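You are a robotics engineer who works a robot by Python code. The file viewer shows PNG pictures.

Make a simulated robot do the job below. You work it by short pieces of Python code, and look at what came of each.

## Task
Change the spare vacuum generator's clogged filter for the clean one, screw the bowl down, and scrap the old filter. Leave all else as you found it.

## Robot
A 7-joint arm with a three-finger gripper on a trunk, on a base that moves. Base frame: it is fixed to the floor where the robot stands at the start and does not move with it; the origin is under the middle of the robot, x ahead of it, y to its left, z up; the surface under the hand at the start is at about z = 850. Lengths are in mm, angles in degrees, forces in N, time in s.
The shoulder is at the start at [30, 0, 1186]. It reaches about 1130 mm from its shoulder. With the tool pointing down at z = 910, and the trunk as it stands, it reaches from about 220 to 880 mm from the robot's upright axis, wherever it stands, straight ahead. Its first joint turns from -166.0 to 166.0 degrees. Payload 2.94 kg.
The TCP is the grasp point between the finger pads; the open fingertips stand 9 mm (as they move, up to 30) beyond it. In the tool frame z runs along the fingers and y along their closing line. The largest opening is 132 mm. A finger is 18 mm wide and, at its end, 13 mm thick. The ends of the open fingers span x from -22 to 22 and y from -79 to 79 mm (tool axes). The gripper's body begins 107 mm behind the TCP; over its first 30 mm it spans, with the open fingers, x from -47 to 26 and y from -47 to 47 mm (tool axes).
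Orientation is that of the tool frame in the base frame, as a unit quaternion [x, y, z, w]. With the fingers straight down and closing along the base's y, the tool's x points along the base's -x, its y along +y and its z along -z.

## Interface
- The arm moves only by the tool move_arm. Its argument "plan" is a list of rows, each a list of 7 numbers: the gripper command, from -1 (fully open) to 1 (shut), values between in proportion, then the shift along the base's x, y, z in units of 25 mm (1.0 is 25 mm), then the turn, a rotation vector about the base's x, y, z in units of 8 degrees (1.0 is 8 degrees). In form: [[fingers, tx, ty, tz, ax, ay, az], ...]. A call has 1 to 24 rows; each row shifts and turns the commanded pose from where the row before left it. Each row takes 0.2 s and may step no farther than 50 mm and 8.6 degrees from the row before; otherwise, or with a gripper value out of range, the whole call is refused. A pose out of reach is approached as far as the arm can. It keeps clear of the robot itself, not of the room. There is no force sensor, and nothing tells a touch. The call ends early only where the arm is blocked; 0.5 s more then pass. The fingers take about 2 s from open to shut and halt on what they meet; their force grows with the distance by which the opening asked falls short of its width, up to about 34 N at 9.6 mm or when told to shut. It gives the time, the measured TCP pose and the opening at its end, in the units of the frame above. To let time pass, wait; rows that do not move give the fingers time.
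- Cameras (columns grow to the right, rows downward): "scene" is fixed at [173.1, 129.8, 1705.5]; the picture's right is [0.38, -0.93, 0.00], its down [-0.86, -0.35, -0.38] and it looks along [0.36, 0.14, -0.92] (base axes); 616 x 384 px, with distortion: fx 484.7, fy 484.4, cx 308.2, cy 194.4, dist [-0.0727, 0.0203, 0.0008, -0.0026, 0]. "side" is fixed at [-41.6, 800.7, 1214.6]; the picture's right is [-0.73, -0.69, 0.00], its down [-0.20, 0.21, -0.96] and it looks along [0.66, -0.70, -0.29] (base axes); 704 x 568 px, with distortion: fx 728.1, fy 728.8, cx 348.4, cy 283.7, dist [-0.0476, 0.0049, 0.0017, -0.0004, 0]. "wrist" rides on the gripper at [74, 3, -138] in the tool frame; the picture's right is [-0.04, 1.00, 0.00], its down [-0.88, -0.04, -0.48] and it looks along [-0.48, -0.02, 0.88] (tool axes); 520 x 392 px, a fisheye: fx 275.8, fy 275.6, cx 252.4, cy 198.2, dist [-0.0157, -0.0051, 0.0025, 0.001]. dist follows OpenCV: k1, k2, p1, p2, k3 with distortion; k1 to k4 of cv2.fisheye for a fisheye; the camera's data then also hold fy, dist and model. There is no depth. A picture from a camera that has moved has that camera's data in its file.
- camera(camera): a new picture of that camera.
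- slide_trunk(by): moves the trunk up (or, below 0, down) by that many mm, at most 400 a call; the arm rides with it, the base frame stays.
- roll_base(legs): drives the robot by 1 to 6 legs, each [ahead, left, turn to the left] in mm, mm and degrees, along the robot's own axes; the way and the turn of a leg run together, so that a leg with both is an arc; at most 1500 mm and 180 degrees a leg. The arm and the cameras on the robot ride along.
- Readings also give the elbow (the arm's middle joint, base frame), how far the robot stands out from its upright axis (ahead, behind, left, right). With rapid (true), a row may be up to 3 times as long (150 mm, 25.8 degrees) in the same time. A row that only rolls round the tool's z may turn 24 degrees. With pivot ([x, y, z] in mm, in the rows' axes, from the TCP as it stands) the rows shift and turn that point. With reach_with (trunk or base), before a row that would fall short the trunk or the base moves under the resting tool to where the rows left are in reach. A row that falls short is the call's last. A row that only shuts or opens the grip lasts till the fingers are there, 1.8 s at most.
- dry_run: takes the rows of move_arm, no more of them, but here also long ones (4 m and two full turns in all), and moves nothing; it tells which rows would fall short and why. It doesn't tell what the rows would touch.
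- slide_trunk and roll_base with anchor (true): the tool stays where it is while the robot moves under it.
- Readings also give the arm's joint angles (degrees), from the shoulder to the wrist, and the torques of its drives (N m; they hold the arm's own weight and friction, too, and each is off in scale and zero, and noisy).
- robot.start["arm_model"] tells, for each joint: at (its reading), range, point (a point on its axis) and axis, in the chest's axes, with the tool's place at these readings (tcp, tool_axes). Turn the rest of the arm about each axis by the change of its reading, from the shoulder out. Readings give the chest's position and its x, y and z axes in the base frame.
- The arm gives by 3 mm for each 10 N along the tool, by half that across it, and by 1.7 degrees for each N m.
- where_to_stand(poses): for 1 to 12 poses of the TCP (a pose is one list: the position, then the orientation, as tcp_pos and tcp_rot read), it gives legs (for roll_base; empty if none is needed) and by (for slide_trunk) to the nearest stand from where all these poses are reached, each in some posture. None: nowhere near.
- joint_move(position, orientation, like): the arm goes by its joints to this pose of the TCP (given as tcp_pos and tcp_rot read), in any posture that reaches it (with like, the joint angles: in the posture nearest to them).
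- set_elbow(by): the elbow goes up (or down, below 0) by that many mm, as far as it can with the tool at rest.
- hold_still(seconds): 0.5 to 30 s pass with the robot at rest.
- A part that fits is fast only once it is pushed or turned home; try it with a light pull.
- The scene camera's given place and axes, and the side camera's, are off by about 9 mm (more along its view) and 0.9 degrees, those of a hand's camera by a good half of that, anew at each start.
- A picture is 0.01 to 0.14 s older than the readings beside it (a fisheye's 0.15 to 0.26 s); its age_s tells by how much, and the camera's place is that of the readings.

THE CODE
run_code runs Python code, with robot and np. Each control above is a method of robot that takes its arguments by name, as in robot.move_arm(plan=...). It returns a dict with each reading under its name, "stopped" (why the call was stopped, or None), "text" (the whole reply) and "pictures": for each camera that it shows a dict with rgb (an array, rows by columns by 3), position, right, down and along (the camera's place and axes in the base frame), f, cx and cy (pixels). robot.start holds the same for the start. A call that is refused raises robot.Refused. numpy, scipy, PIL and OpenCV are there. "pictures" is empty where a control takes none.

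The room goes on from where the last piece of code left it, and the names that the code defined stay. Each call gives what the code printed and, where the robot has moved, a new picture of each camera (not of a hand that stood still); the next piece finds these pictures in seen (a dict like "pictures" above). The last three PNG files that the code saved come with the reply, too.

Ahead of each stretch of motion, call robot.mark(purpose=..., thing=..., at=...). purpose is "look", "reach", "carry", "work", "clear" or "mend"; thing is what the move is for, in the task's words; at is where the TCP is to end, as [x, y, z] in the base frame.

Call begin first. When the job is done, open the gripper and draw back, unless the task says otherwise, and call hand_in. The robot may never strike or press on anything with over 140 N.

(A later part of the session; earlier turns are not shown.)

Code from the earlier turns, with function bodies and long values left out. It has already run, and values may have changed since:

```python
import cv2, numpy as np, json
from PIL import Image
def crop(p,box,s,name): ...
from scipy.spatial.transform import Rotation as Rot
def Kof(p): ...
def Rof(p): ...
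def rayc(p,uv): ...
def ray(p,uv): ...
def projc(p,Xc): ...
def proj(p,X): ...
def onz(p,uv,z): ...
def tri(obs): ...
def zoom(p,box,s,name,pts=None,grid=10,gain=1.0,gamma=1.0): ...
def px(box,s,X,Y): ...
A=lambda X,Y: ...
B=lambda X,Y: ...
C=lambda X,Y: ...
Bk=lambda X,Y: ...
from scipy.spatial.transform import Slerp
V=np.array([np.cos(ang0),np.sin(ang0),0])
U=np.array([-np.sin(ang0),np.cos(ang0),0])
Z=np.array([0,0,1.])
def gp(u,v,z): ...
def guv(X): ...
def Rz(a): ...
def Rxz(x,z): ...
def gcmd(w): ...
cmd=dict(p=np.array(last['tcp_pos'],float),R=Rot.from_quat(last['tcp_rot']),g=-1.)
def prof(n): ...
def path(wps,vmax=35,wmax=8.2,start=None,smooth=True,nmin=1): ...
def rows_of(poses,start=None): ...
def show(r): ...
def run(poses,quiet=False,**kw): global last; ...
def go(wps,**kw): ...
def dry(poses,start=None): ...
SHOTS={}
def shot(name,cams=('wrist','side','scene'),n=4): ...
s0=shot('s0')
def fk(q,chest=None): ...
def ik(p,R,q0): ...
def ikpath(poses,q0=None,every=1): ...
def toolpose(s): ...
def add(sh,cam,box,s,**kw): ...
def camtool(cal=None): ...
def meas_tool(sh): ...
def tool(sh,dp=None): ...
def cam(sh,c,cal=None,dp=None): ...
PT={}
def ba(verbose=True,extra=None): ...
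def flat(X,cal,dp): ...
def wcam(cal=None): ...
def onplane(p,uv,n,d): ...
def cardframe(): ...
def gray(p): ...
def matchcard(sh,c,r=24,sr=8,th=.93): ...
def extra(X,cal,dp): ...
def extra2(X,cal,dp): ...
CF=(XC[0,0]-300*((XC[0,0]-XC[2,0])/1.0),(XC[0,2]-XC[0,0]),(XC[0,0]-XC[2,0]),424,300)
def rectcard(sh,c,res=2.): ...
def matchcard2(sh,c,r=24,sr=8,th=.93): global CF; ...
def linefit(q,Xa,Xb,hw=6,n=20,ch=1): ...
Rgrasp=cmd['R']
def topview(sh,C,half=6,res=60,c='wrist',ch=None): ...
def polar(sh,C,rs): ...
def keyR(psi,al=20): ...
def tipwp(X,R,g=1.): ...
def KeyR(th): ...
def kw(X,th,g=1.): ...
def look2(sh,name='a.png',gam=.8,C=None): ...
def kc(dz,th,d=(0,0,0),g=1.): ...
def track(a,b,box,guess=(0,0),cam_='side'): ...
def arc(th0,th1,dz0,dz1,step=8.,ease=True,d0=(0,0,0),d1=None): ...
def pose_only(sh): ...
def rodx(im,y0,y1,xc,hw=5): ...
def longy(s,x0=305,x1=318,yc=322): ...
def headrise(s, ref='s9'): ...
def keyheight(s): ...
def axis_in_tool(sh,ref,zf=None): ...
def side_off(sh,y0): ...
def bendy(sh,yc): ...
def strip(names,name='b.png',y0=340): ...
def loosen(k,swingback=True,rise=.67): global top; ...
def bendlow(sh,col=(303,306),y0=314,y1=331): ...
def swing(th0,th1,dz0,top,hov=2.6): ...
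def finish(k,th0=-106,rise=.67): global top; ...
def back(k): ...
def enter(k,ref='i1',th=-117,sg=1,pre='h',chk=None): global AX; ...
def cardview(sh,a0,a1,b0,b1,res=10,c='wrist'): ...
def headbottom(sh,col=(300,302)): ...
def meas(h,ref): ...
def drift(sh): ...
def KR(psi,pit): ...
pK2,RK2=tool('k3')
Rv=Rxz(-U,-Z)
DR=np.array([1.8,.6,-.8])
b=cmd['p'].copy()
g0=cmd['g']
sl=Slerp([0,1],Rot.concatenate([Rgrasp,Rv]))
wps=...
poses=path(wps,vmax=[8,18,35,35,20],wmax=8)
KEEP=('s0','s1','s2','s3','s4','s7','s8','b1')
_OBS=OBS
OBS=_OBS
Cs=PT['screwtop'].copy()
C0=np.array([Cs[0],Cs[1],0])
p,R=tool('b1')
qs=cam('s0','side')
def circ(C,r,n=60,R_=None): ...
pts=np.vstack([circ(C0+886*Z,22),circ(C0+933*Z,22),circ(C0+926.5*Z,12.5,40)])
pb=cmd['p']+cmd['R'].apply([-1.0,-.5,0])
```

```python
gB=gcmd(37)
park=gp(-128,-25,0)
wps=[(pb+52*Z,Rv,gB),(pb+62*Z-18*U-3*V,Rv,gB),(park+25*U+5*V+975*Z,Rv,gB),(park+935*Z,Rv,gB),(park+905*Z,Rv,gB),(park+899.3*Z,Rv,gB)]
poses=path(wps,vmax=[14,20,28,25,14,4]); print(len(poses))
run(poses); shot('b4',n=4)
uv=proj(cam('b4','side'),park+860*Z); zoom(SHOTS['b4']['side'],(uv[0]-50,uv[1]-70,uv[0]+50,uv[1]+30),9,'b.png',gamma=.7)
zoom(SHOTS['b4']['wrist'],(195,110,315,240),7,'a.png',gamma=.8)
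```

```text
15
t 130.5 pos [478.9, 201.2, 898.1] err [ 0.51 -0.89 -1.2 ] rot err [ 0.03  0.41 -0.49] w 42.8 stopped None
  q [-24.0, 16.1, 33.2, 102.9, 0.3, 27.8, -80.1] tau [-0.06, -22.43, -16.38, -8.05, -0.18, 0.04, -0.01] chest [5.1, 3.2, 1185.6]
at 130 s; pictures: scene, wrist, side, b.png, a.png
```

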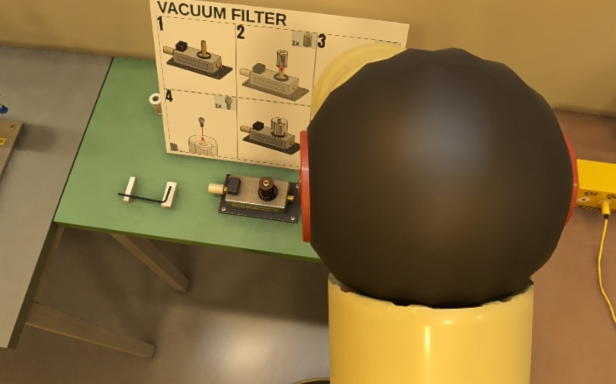

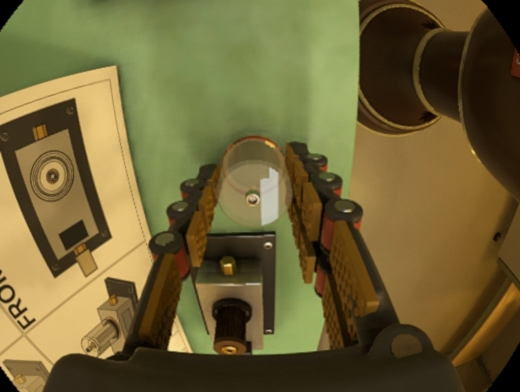

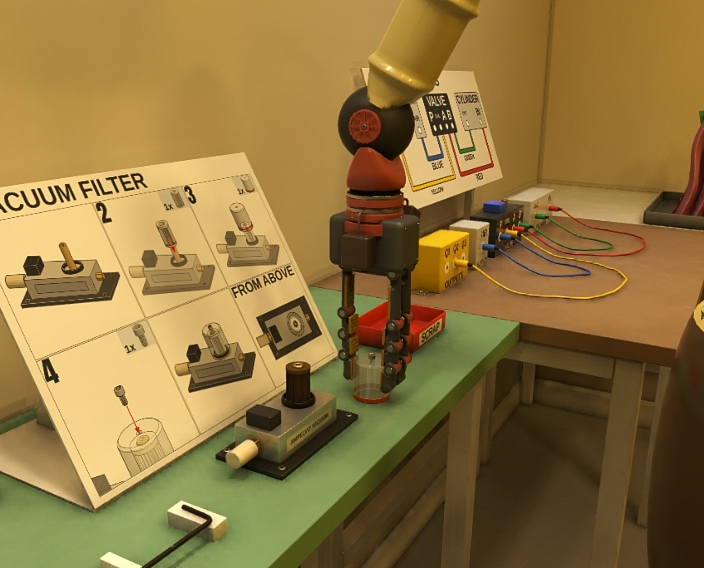

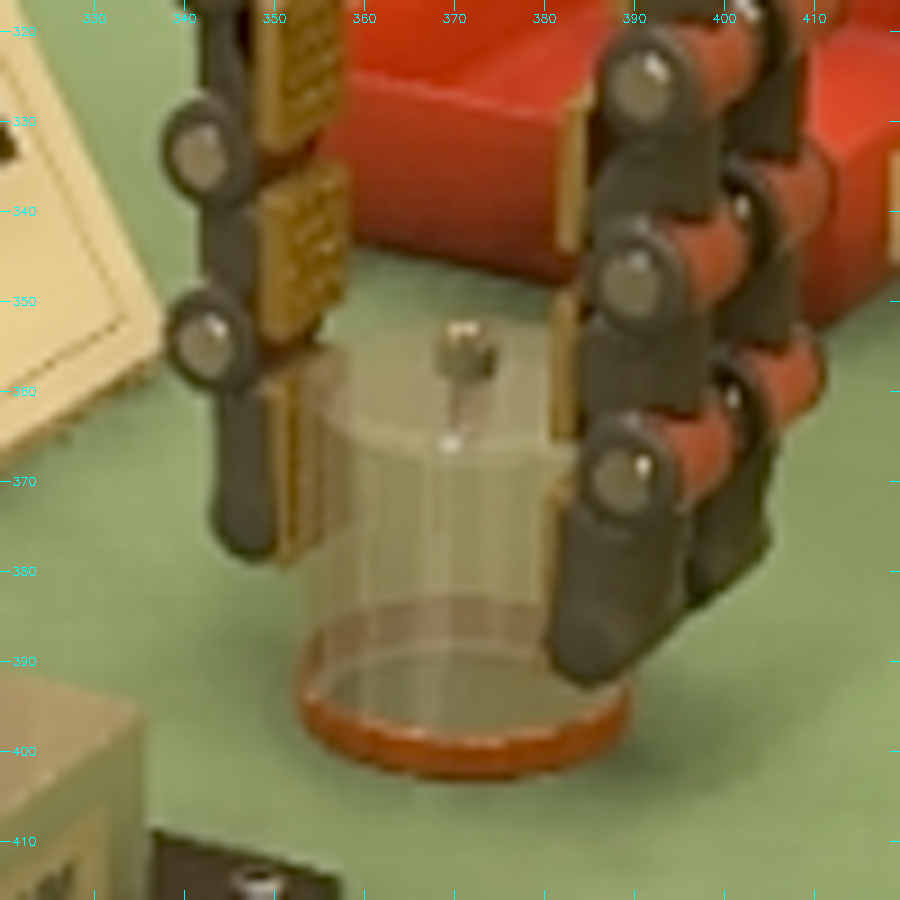

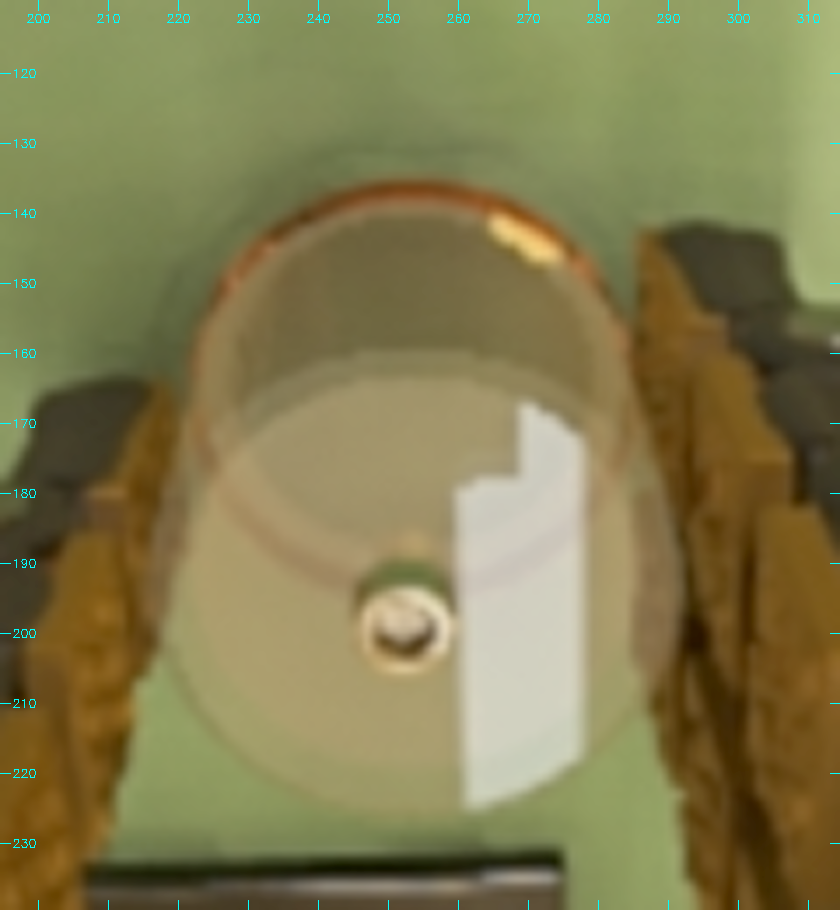

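```python
pBowl=cmd['p'].copy()
robot.mark(purpose='clear',thing='bowl',at=(pBowl+50*Z).tolist())
run([(pBowl,Rv,gcmd(54))],quiet=True)
robot.mark(purpose='reach',thing='clogged filter',at=(C0+935*Z).tolist())
pf=pb.copy(); pf[2]=935
wps=[(pBowl+48*Z,Rv,gcmd(54)),(pBowl+78*Z+35*U+5*V,Rv,gcmd(46)),(pf+42*Z-20*U,Rv,gcmd(38)),(pf+28*Z,Rv,gcmd(36))]
run(path(wps,vmax=[20,30,30,15])); shot('f1',n=5)
zoom(SHOTS['f1']['wrist'],(160,60,360,260),5,'a.png',gamma=.8)
zoom(SHOTS['f1']['side'],(255,320,405,430),8,'b.png',gamma=.7)
```

```text
t 133.7 pos [473.7, 324.8, 962.1] err [ 2.1  0.1 -0.9] rot err [-0.04  0.32 -0.65] w 36.9 stopped None
  q [-36.2, 16.9, 27.8, 96.4, 0.3, 38.7, -67.7] tau [1.07, -23.26, -18.16, -10.99, -0.07, 0.03, -0.09] chest [4.4, 3.8, 1184.8]
at 134 s; pictures: scene, wrist, side, a.png, b.png
```

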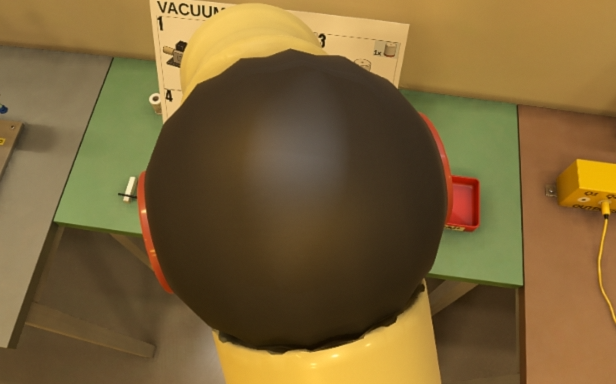

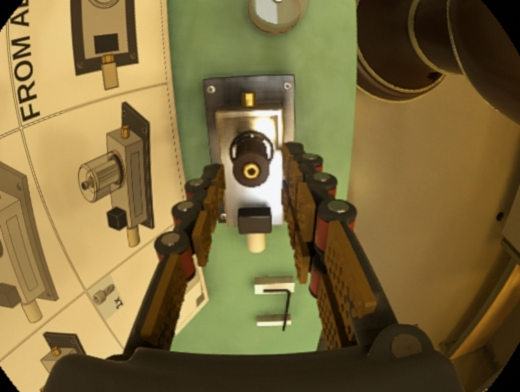

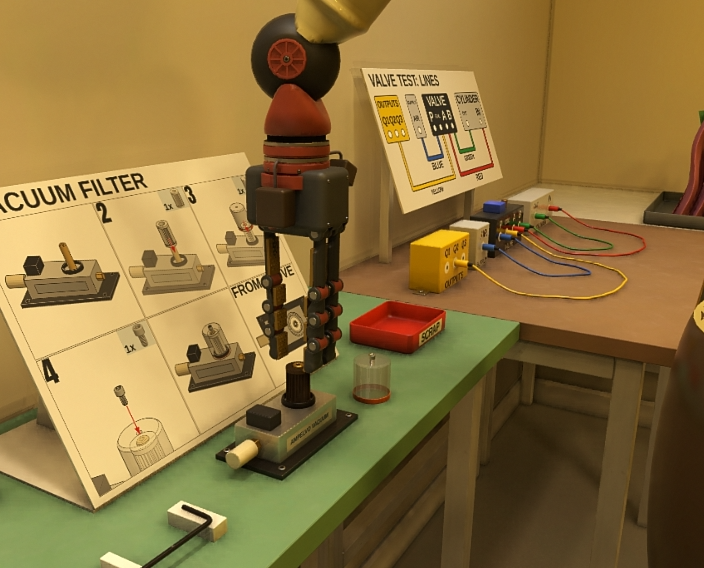

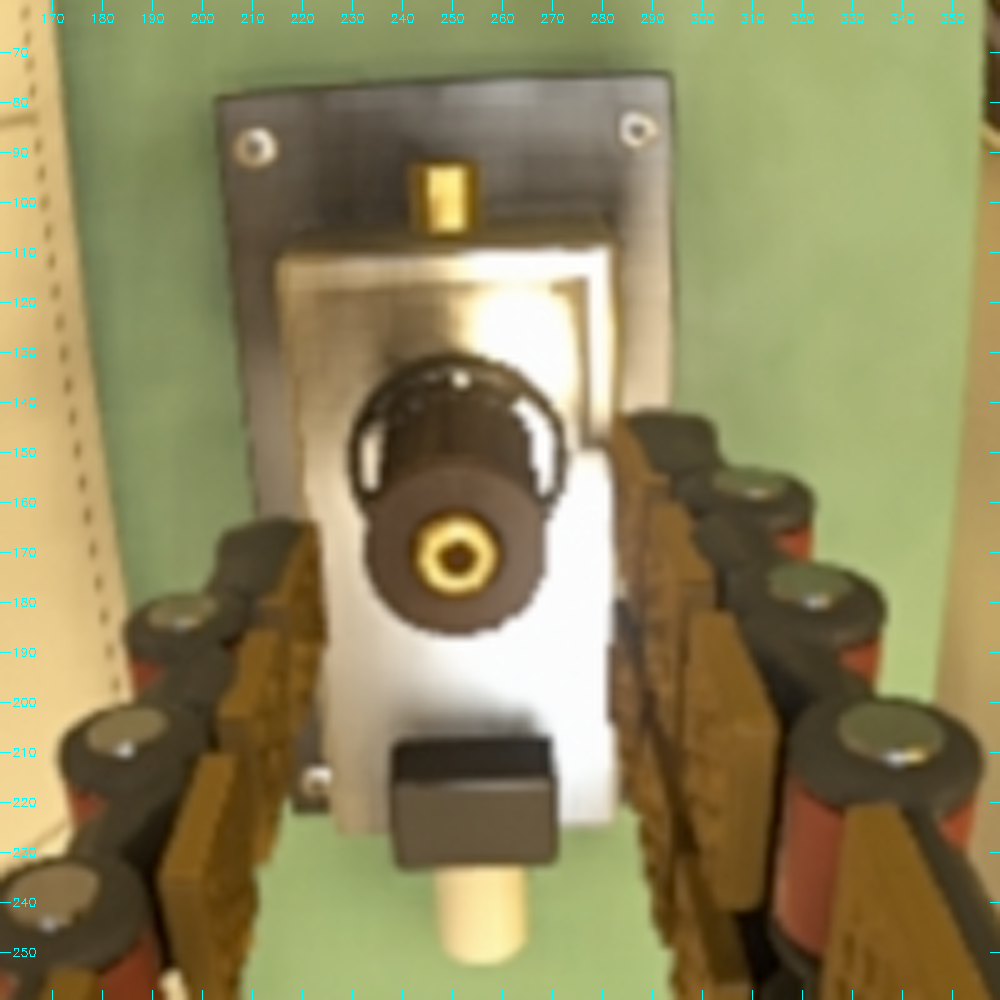

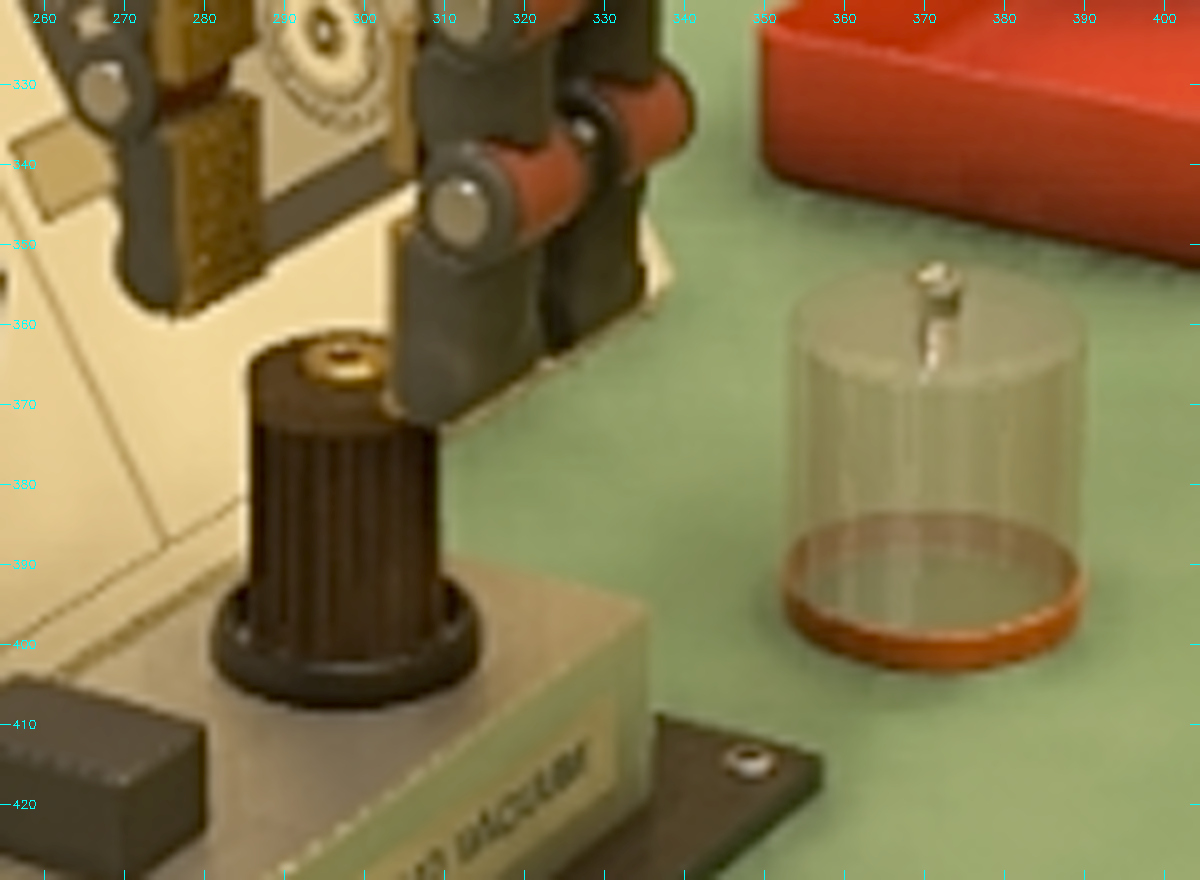

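```python
add('f1','wrist',(160,60),5,b_br=(255,148),b_fr=(637,130),b_bl=(318,783),pl_br=(216,97),pl_fr=(672,71),pl_bl=(290,813))
print(matchcard2('f1','wrist'),pose_only('f1'))
p,R=tool('f1');w=wcam()
post=onz(cam('f1','wrist'),px((160,60),5,457,555),927.3); print('post',post,tri([(cam('f1','wrist'),px((160,60),5,457,555)),(cam('f1','side'),px((255,320),8,345,357))]))
e=R.inv().apply(post-p); print(e,drift('f1')[0])
pf=cmd['p']+cmd['R'].apply([e[0]-.4,e[1]+.2,0])*.9; pf[2]=935.5
go([(pf+8*Z,Rv,gcmd(33)),(pf,Rv,gcmd(32))],vmax=[10,6])
gF=gcmd(19)
run([(pf,Rv,gF)]); shot('f2',n=3)
robot.mark(purpose='work',thing='clogged filter (draw off the post)',at=(pf+55*Z).tolist())
go([(pf+12*Z,Rv,gF)],vmax=4); shot('f3',n=3)
Image.fromarray(np.hstack([zoom(SHOTS[s]['side'],(255,330,345,420),8,None,gamma=.7) for s in ('f2','f3')])).save('b.png')
Image.fromarray(np.hstack([zoom(SHOTS[s]['wrist'],(195,110,315,240),6,None,gamma=.8) for s in ('f2','f3')])).save('a.png')
```

```text
10 (16, np.float64(0.2246148878304126), array([0.12, 0.17, 0.17]))
post [473.49 324.07 927.3 ] (array([473.56, 324.07, 927.43]), [0.08, 0.08])
[ 0.32 -1.41 35.42] [ 0.69 -0.66 -0.27]
t 135.2 pos [473.5, 324.8, 933.4] err [ 0.87 -0.24 -2.1 ] rot err [-0.18  0.14 -0.65] w 33.3 stopped None
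  q [-36.1, 19.2, 29.1, 95.7, 0.1, 35.9, -67.6] tau [1.2, -23.84, -18.13, -10.97, -0.07, 0.0, -0.09] chest [4.6, 3.8, 1184.8]
t 136.2 pos [473.2, 324.8, 933.7] err [ 0.57 -0.24 -1.8 ] rot err [-0.18  0.14 -0.65] w 24.7 stopped None
  q [-36.2, 19.1, 29.1, 95.7, 0.0, 36.0, -67.6] tau [0.06, -23.09, -18.05, -9.85, -0.13, -0.05, -0.07] chest [4.6, 3.8, 1184.8]
t 137.2 pos [473.6, 324.4, 945.4] err [ 0.97 -0.64 -2.1 ] rot err [-0.02  0.16 -0.65] w 24.7 stopped None
  q [-36.1, 18.2, 28.6, 96.0, 0.2, 37.2, -67.8] tau [1.58, -22.36, -18.07, -10.1, -0.27, 0.35, -0.13] chest [4.4, 4.0, 1184.8]
at 137 s; pictures: scene, wrist, side, b.png, a.png
```

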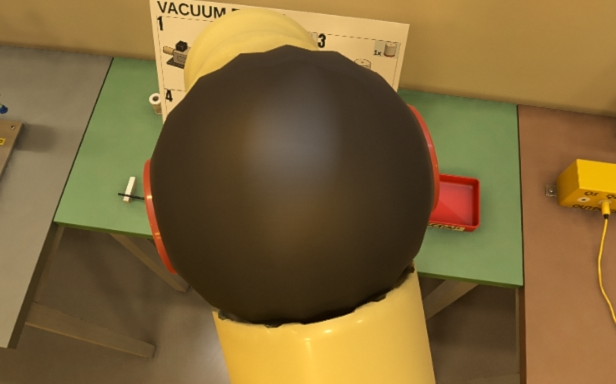

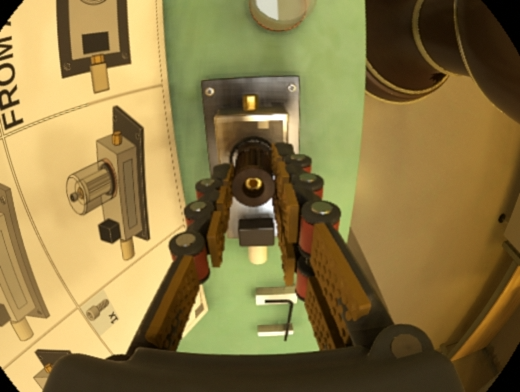

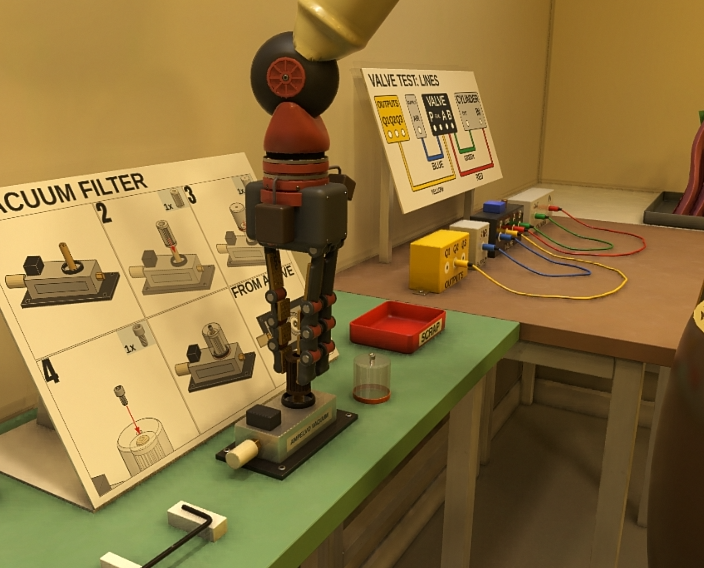

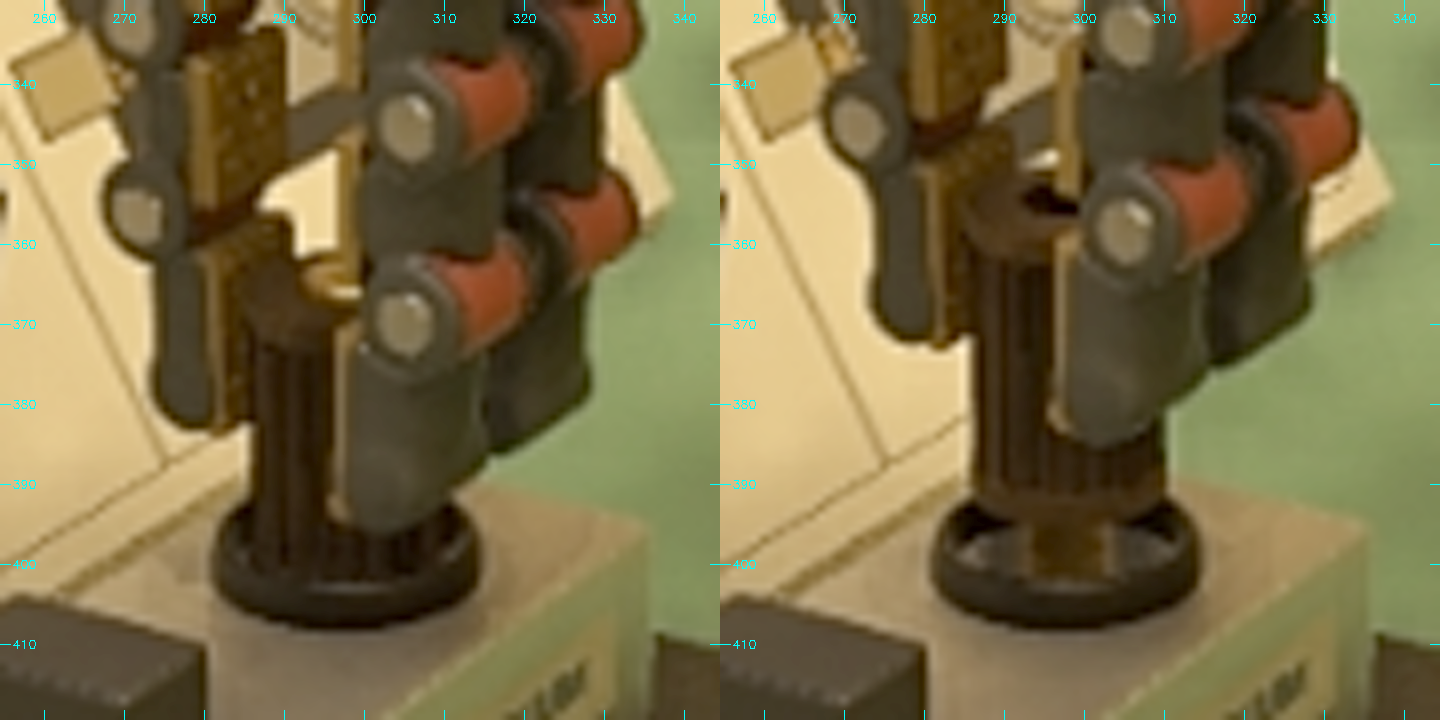

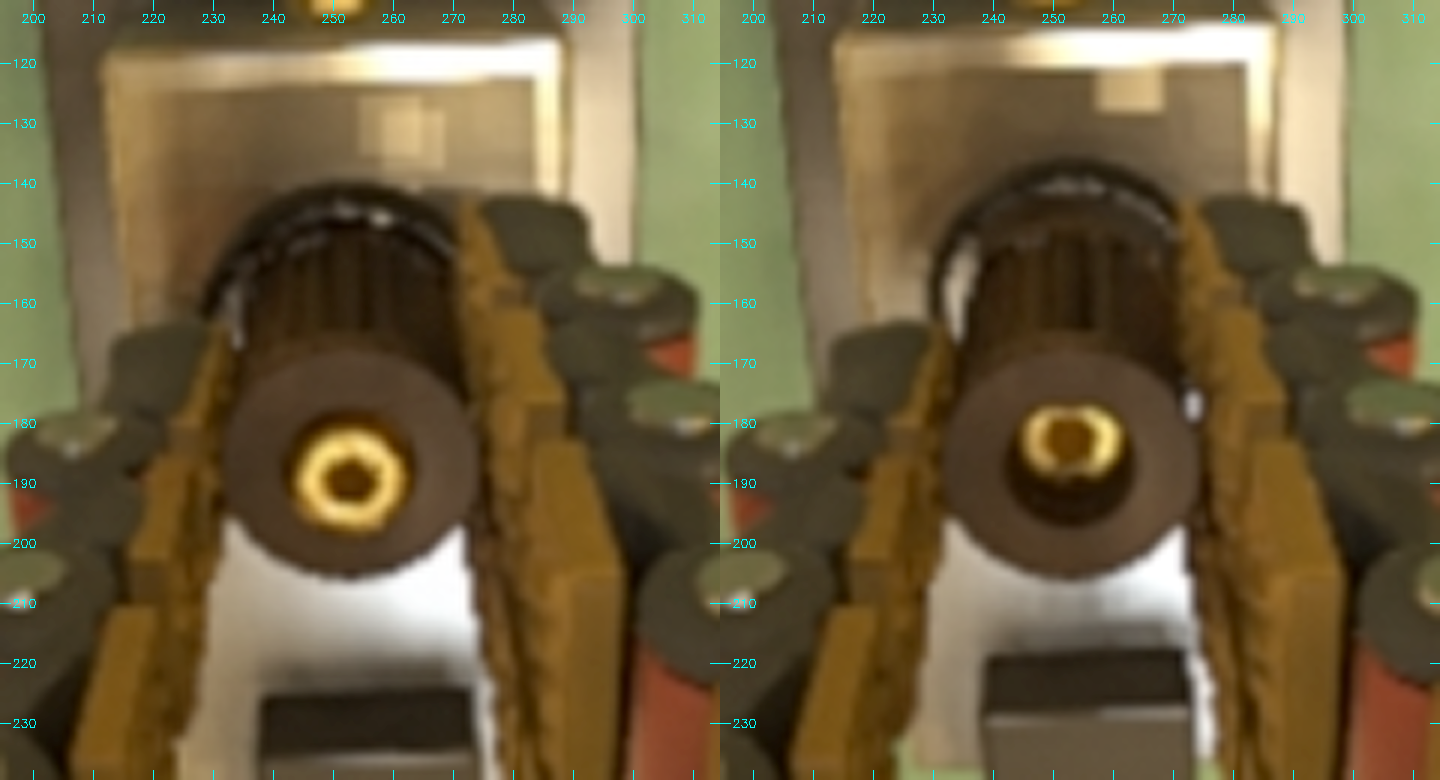

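```python
go([(pf+48*Z,Rv,gF)],vmax=10); shot('f4',n=4)
parkF=gp(133,-68,0)
robot.mark(purpose='carry',thing='clogged filter (stand it aside)',at=(parkF+900*Z).tolist())
wps=[(pf+56*Z+22*U-12*V,Rv,gF),(parkF-30*U+12*V+972*Z,Rv,gF),(parkF+930*Z,Rv,gF),(parkF+906*Z,Rv,gF),(parkF+901.2*Z,Rv,gF)]
run(path(wps,vmax=[22,32,28,14,4])); shot('f5',n=3)
uv=proj(cam('f5','side'),parkF+860*Z); zoom(SHOTS['f5']['side'],(uv[0]-50,uv[1]-70,uv[0]+50,uv[1]+30),8,'b.png',gamma=.7)
Image.fromarray(np.hstack([zoom(SHOTS['f4']['side'],(255,300,345,420),7,None,gamma=.6),zoom(SHOTS['f4']['wrist'],(195,100,315,220),7,None,gamma=.6)])).save('a.png')
```

```text
t 138.5 pos [474.5, 325.9, 983.0] err [ 1.87  0.86 -0.5 ] rot err [-0.18  0.14 -0.49] w 24.7 stopped None
  q [-36.1, 15.6, 26.9, 96.3, 0.0, 41.2, -67.6] tau [0.57, -22.75, -18.32, -11.46, 0.04, 0.11, -0.18] chest [4.2, 3.6, 1184.9]
t 141.3 pos [374.1, 444.6, 899.2] err [ 1.84  0.22 -2.  ] rot err [-0.18  0.14 -0.65] w 24.7 stopped None
  q [-52.3, 23.0, 30.4, 92.8, 0.1, 33.8, -51.6] tau [0.07, -25.16, -18.71, -10.62, 0.16, 0.08, -0.18] chest [4.3, 5.2, 1183.9]
at 141 s; pictures: scene, wrist, side, b.png, a.png
```

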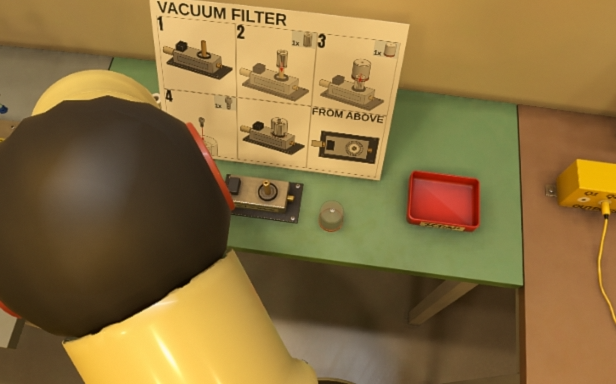

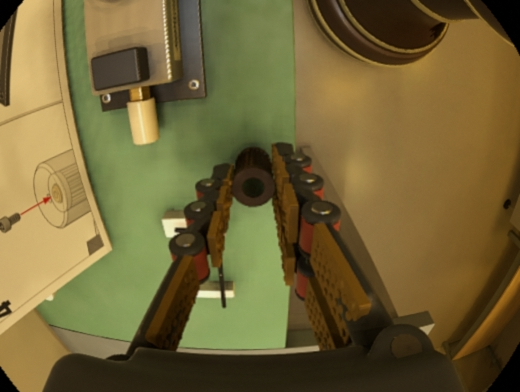

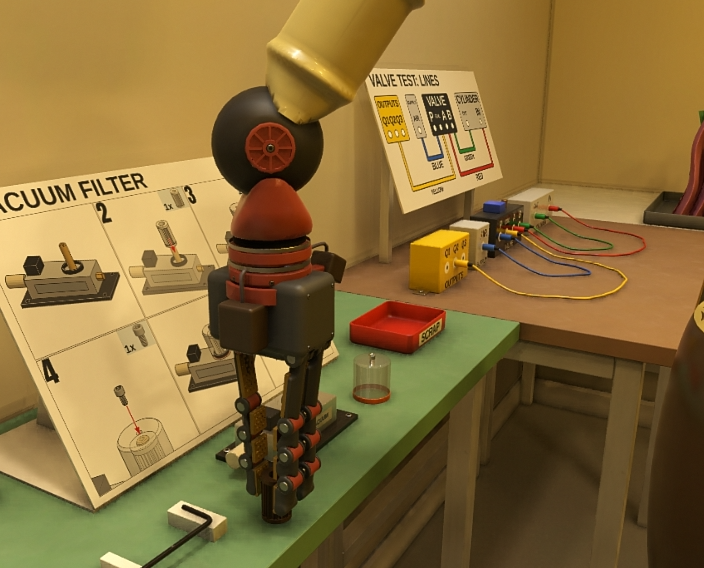

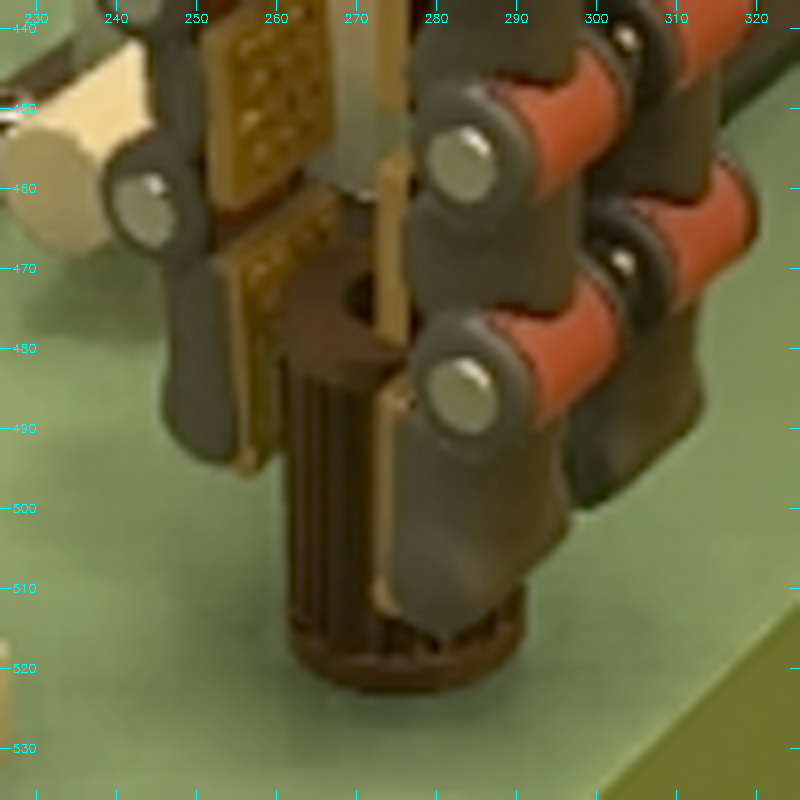

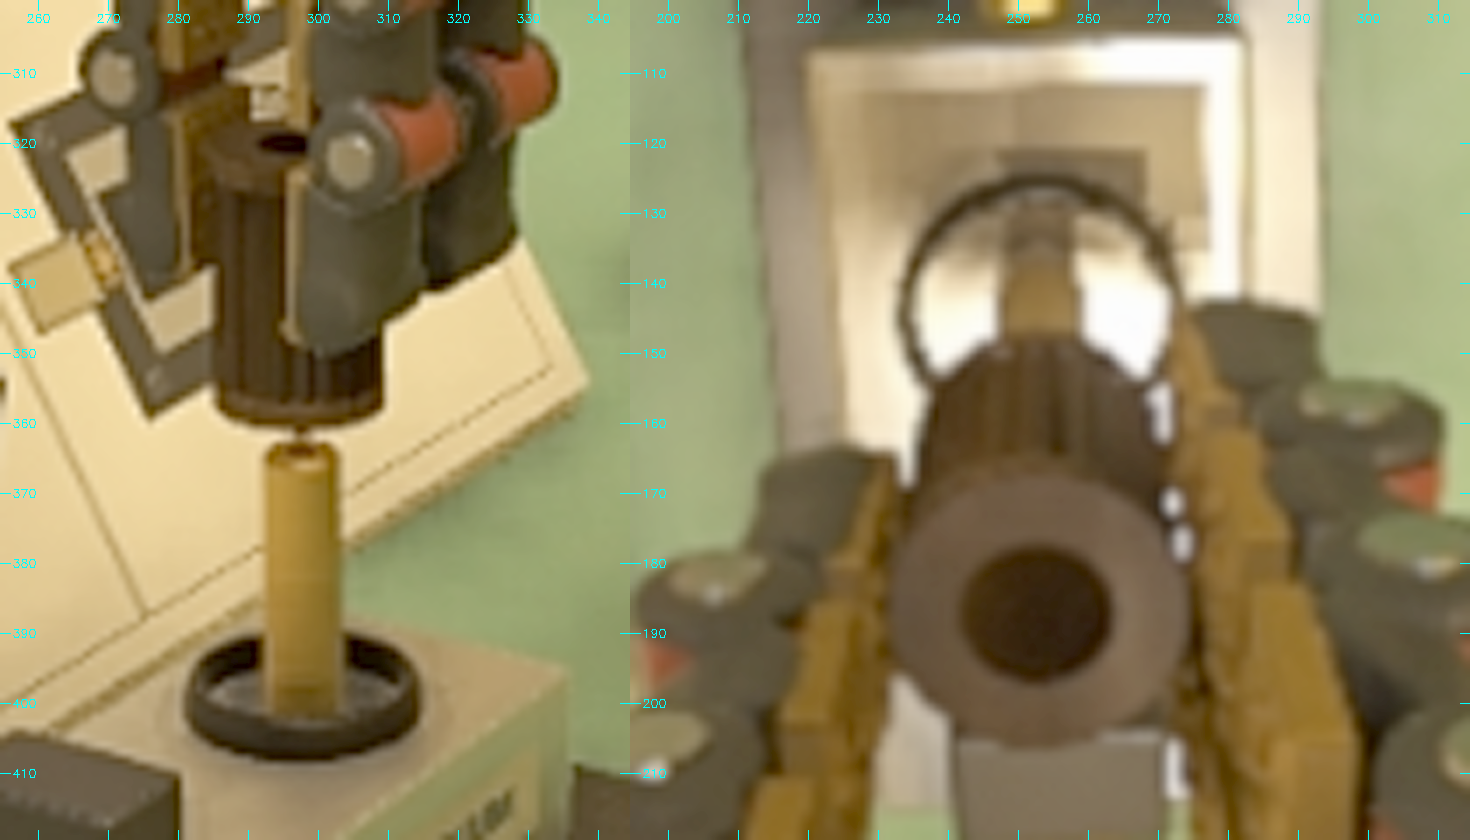

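```python
print(matchcard2('f5','wrist'))
add('f5','wrist',(0,0),1,b_fl=(194.3,84.8),b_bl=(106,98.5),pl_fl=(206.5,97.5)); 
for k in ('b_fl','b_bl','pl_fl'): del OBS[k][('f5','wrist')]
print(pose_only('f5'));p,R=tool('f5'); print(guv(p),drift('f5')[0])
print(matchcard2('f2','wrist'),pose_only('f2'),tool('f2')[0])
qs=cam('s0','side')
for z in (850,851,852,853): print(z,proj(qs,circ([p[0],p[1],z],12.5))[:,1].max())
top_obs=[(cam('s0','scene'),(155.0,98.0)),(cam('s3','wrist'),px((125,115),14,229,431))]
Fc,res=tri(top_obs); print('clean filter top',Fc,guv(Fc),res)
print('card',[guv(PT[k]) for k in ('card_bl','card_br','card_tr')])
zoom(SHOTS['s4']['wrist'],(160,115,215,170),12,'a.png',grid=5,pts=proj(cam('s4','wrist'),np.vstack([circ(Fc,12.5,24),circ(Fc-[0,0,40],12.5,24)])))
zoom(s0['side'],(0,390,130,530),7,'b.png',gamma=.7,pts=proj(qs,np.vstack([circ(Fc,12.5,24),circ(Fc-[0,0,40],12.5,24)])))
for uv in [(93,510),(0,468),(0,432),(36,419)]: print(uv,guv(onz(qs,uv,853)))
```

```text
0
Traceback (most recent call last):
  File "code29", line 11, in pose_only
    r=least_squares(f,np.zeros(6),loss='soft_l1',f_scale=2); DP[sh]=r.x
  File "code29", line 10, in <lambda>
    f=lambda d:np.r_[((proj(cam(sh,'wrist',dp={sh:d}),X)-uv)/.25).ravel(),d/[.6,.6,.6,.15,.15,.15]]
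                       ~~~~^^^^^^^^^^^^^^^^^^^^^^^^^^^^^
  File "code2", line 25, in proj
    uv=projc(p,(X-p['position'])@Rof(p))
  File "code2", line 22, in projc
    return uv.reshape(-1,2)
           ^^^^^^^^^^
AttributeError: 'NoneType' object has no attribute 'reshape'
at 141 s; pictures: none, as the robot has not moved
```

```python
p,R=tool('f5'); print(guv(p),drift('f5')[0])
print(matchcard2('f2','wrist'),pose_only('f2'),tool('f2')[0])
qs=cam('s0','side')
for z in (850,851,852,853): print(z,proj(qs,circ([p[0],p[1],z],12.5))[:,1].max())
top_obs=[(cam('s0','scene'),(155.0,98.0)),(cam('s3','wrist'),px((125,115),14,229,431))]
Fc,res=tri(top_obs); print('clean filter top',Fc,guv(Fc),res)
print('card',[guv(PT[k]) for k in ('card_bl','card_br','card_tr')])
zoom(SHOTS['s4']['wrist'],(160,115,215,170),12,'a.png',grid=5,pts=proj(cam('s4','wrist'),np.vstack([circ(Fc,12.5,24),circ(Fc-[0,0,40],12.5,24)])))
zoom(s0['side'],(0,390,130,530),7,'b.png',gamma=.7)
for uv in [(93,510),(0,468),(0,432),(36,419)]: print(uv,guv(onz(qs,uv,853)))
print('card top-left',guv(onplane(cam('s0','scene'),(149.3,0),np.cross(CF[1],CF[2]),np.cross(CF[1],CF[2])@CF[0])))
```

```text
[132.68 -65.99 899.67] [ 2.03  0.19 -1.53]
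9 (9, np.float64(0.10319210179184145), array([0.11, 0.18, 0.26])) [473.36 324.86 934.53]
850 525.212798044411
851 524.1968622791212
852 523.1798868601745
853 522.1618707321087
clean filter top [574.96 614.48 890.16] [247.76 170.43 890.16] [0.09, 0.09]
card [array([208.95,  70.31, 855.74]), array([-211.44,   66.5 ,  856.06]), array([-212.81,  216.04, 1115.46])]
(93, 510) [207.97  73.35 853.  ]
(0, 468) [204.16 204.27 853.  ]
(0, 432) [157.1 268.2 853. ]
(36, 419) [117.46 260.56 853.  ]
card top-left [ 205.67  216.98 1109.81]
at 141 s; pictures: a.png, b.png
```

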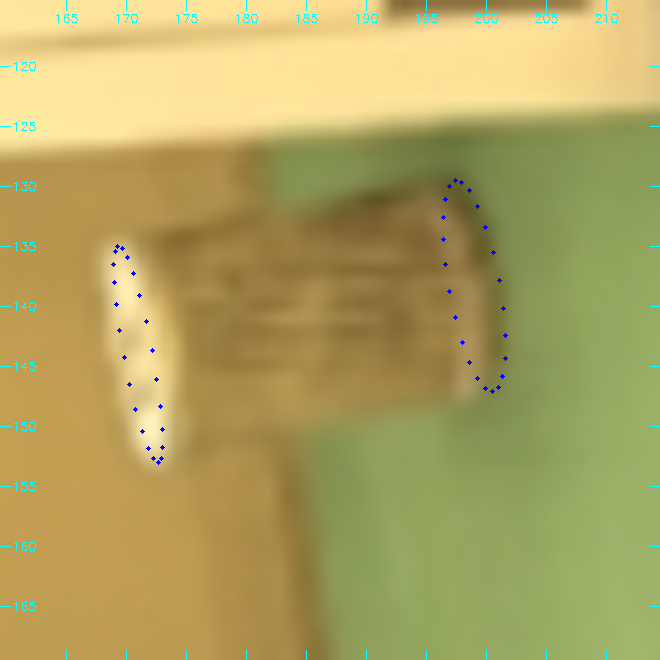

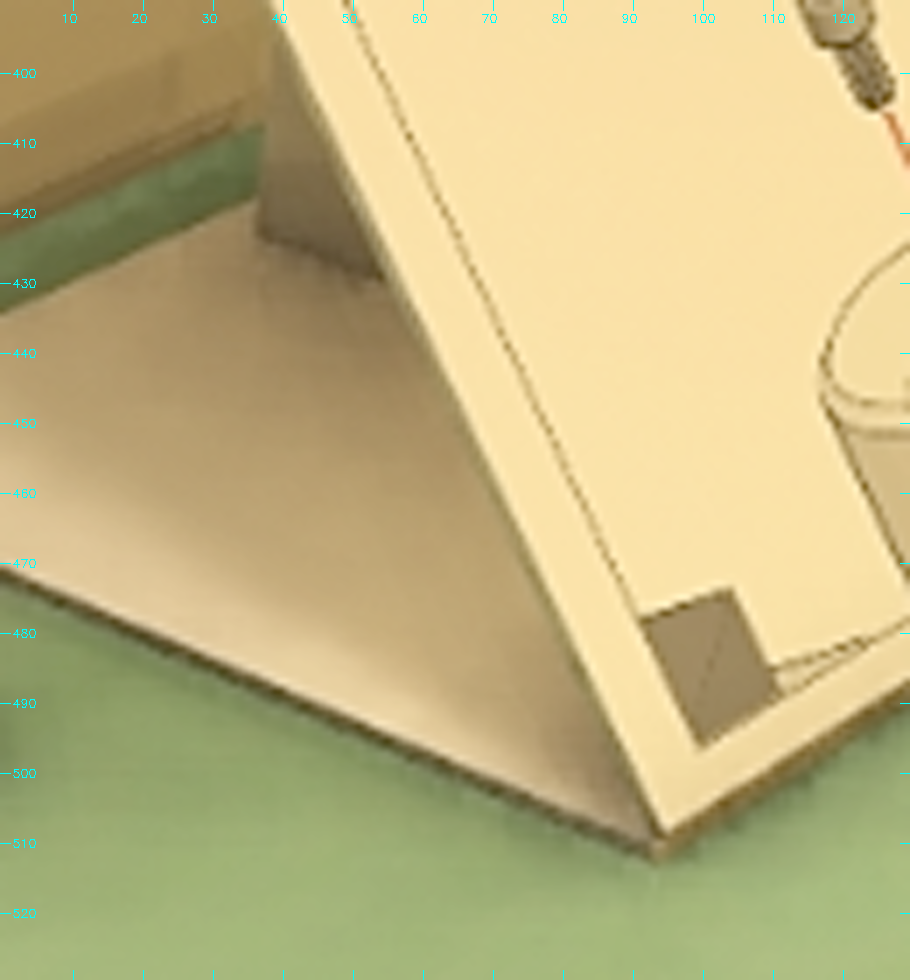

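```python
def boxpts(x,y,z,st=5):
    g=[np.linspace(a,b,max(2,int((b-a)/st)+1)) for a,b in (x,y,z)]
    X=np.stack(np.meshgrid(*g,indexing='ij'),-1); m=np.zeros(X.shape[:3],bool); m[[0,-1]]=1; m[:,[0,-1]]=1; m[:,:,[0,-1]]=1
    return X[m]
def handpts(w):
    h=w/2; o=max(h+18,33)
    return np.vstack([boxpts((-12,12),(-h-18,-h),(-52,30)),boxpts((-25,25),(h,h+18),(-52,30)),boxpts((-10,10),(-o,-h),(-107,-52)),boxpts((-23,23),(h,o),(-107,-52)),
      boxpts((-26,26),(-47,47),(-175,-107),7),boxpts((-47,-26),(-22,22),(-165,-110),7),boxpts((58,102),(-15,21),(-172,-130),7),boxpts((26,70),(-8,12),(-165,-140),7),
      boxpts((-33,33),(-33,33),(-230,-175),9),boxpts((-42,42),(-42,42),(-310,-230),12)])
co,cex,cey=PT['card_bl'],CF[1]/np.linalg.norm(CF[1]),CF[2]/np.linalg.norm(CF[2]); cn=np.cross(cex,cey)
def carddist(X):
    d=X-co; a=d@cex;b=d@cey;c=d@cn
    return np.sqrt(np.maximum(0,np.maximum(-a-1,a-424))**2+np.maximum(0,np.maximum(-b,b-302))**2+np.maximum(0,np.maximum(c,-c-5))**2).min()
print(cn)
Fg=np.array([Fc[0],Fc[1],883.])   # point on the filter's axis that meets tool z=17
HP=handpts(38)
def ori(xaz,lean,laz):
    # xaz, laz: degrees from +U toward -V
    dv=lambda a:np.cos(np.radians(a))*U-np.sin(np.radians(a))*V
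    return Rot.from_rotvec(np.cross(Z,dv(laz))*np.radians(lean))*Rxz(dv(xaz),-Z)
res=[]
for lean in (0,5,8,12):
    best=[]
    for xaz in range(-180,180,15):
        for laz in range(0,91,15) if lean else [0]:
            R=ori(xaz,lean,laz); p=Fg-R.apply([0,0,17]); best.append((round(carddist(p+R.apply(HP)),1),xaz,laz))
    print(lean,sorted(best)[::-1][:10])
for a in [(0,8,15),(0,12,15),(15,12,30),(90,12,75)]:
    R=ori(*a); p=Fg-R.apply([0,0,17]); print(a,carddist(p+R.apply(HP)),ik(p,R,np.array([-48,55,15,45,0,65,120])))
```

```text
[-0.84 -0.21  0.5 ]
0 [(np.float64(0.5), 165, 0), (np.float64(0.0), 150, 0), (np.float64(0.0), 135, 0), (np.float64(0.0), 120, 0), (np.float64(0.0), 105, 0), (np.float64(0.0), 90, 0), (np.float64(0.0), 75, 0), (np.float64(0.0), 60, 0), (np.float64(0.0), 45, 0), (np.float64(0.0), 30, 0)]
5 [(np.float64(10.1), 165, 45), (np.float64(9.3), 165, 60), (np.float64(8.6), 150, 0), (np.float64(8.2), 165, 30), (np.float64(7.6), 150, 15), (np.float64(5.8), 165, 15), (np.float64(5.7), 150, 30), (np.float64(5.5), 165, 75), (np.float64(3.0), 45, 0), (np.float64(2.9), 165, 0)]
8 [(np.float64(17.5), 150, 0), (np.float64(15.6), 165, 45), (np.float64(15.3), 150, 15), (np.float64(13.0), 165, 60), (np.float64(12.6), 165, 30), (np.float64(12.0), 150, 30), (np.float64(9.7), 0, 0), (np.float64(9.3), 90, 0), (np.float64(9.3), -90, 0), (np.float64(9.1), 135, 0)]
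12 [(np.float64(24.6), 150, 15), (np.float64(22.7), 165, 45), (np.float64(22.4), 150, 0), (np.float64(19.5), 150, 30), (np.float64(19.2), 165, 30), (np.float64(19.0), 0, 0), (np.float64(18.8), 135, 0), (np.float64(18.8), -45, 0), (np.float64(18.4), 90, 0), (np.float64(18.4), -90, 0)]
(0, 8, 15) 9.05082246329634 [-50.82  67.62   9.48  34.64  -7.85  71.38 129.24]
(0, 12, 15) 17.99051955204925 [-52.06  70.61   7.48  32.01 -11.45  74.89 131.24]
(15, 12, 30) 14.619643968600016 [-52.34  65.41  11.25  36.98 -12.78  68.56 117.96]
(90, 12, 75) 0.0 [-51.52  54.73  17.47  49.42 -12.1   51.59  44.2 ]
at 141 s; pictures: none, as the robot has not moved
```

```python
Rc=ori(150,9,5)
Fg=np.array([Fc[0],Fc[1],880.5])
pc=Fg-Rc.apply([0,0,17])
DR=np.array([1.5,.2,-1.5])
pOld=cmd['p'].copy()
sl=Slerp([0,1],Rot.concatenate([Rv,Rc])); g=gcmd(40)
pre=pc-Rc.apply([0,0,36])-DR
wps=[(pOld+36*Z,Rv,gcmd(38)),(pOld+60*Z+45*U+45*V,sl(.3),g),(gp(262,110,958),sl(.9),g),(pre,Rc,g)]
st=(pOld-.8*Z,Rv,gcmd(38))
poses=path(wps,vmax=[18,35,38,24],start=st); HP=handpts(41)
print(len(poses),[round(carddist(a[0]+DR+a[1].apply(HP)),0) for a in poses],carddist(pc+Rc.apply(HP)))
print(ikpath(poses+[(pc,Rc,g)])[-2:]); r=dry(poses+[(pc-DR,Rc,g)])
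if 'every row' in r['text']:
    robot.mark(purpose='clear',thing='clogged filter',at=(pOld+36*Z).tolist())
    run([(pOld-.8*Z,Rv,gF),st],quiet=True)
    robot.mark(purpose='reach',thing='clean filter',at=pc.tolist())
    run(poses); shot('n1',n=5)
    zoom(SHOTS['n1']['wrist'],(160,70,350,260),5,'a.png',gamma=.8)
```

```text
13 [np.float64(99.0), np.float64(102.0), np.float64(109.0), np.float64(97.0), np.float64(83.0), np.float64(56.0), np.float64(29.0), np.float64(8.0), np.float64(17.0), np.float64(27.0), np.float64(22.0), np.float64(19.0), np.float64(20.0)] 18.660514360790813
[[-51.3   70.68   2.63  34.14  -7.81  77.44 -20.97]
 [-50.9   72.27   3.79  34.28  -7.94  74.54 -20.95]]
every row is in reach
t 146.2 pos [572.1, 623.1, 932.5] err [ 1.38  1.   -1.85] rot err [ 0.19  0.25 -0.37] w 39.9 stopped None
  q [-51.3, 68.0, 4.5, 36.1, -7.6, 76.0, -20.5] tau [0.07, -38.69, -23.6, -14.7, -0.17, 0.43, -0.21] chest [5.8, 7.3, 1186.2]
at 146 s; pictures: scene, wrist, side, a.png
```

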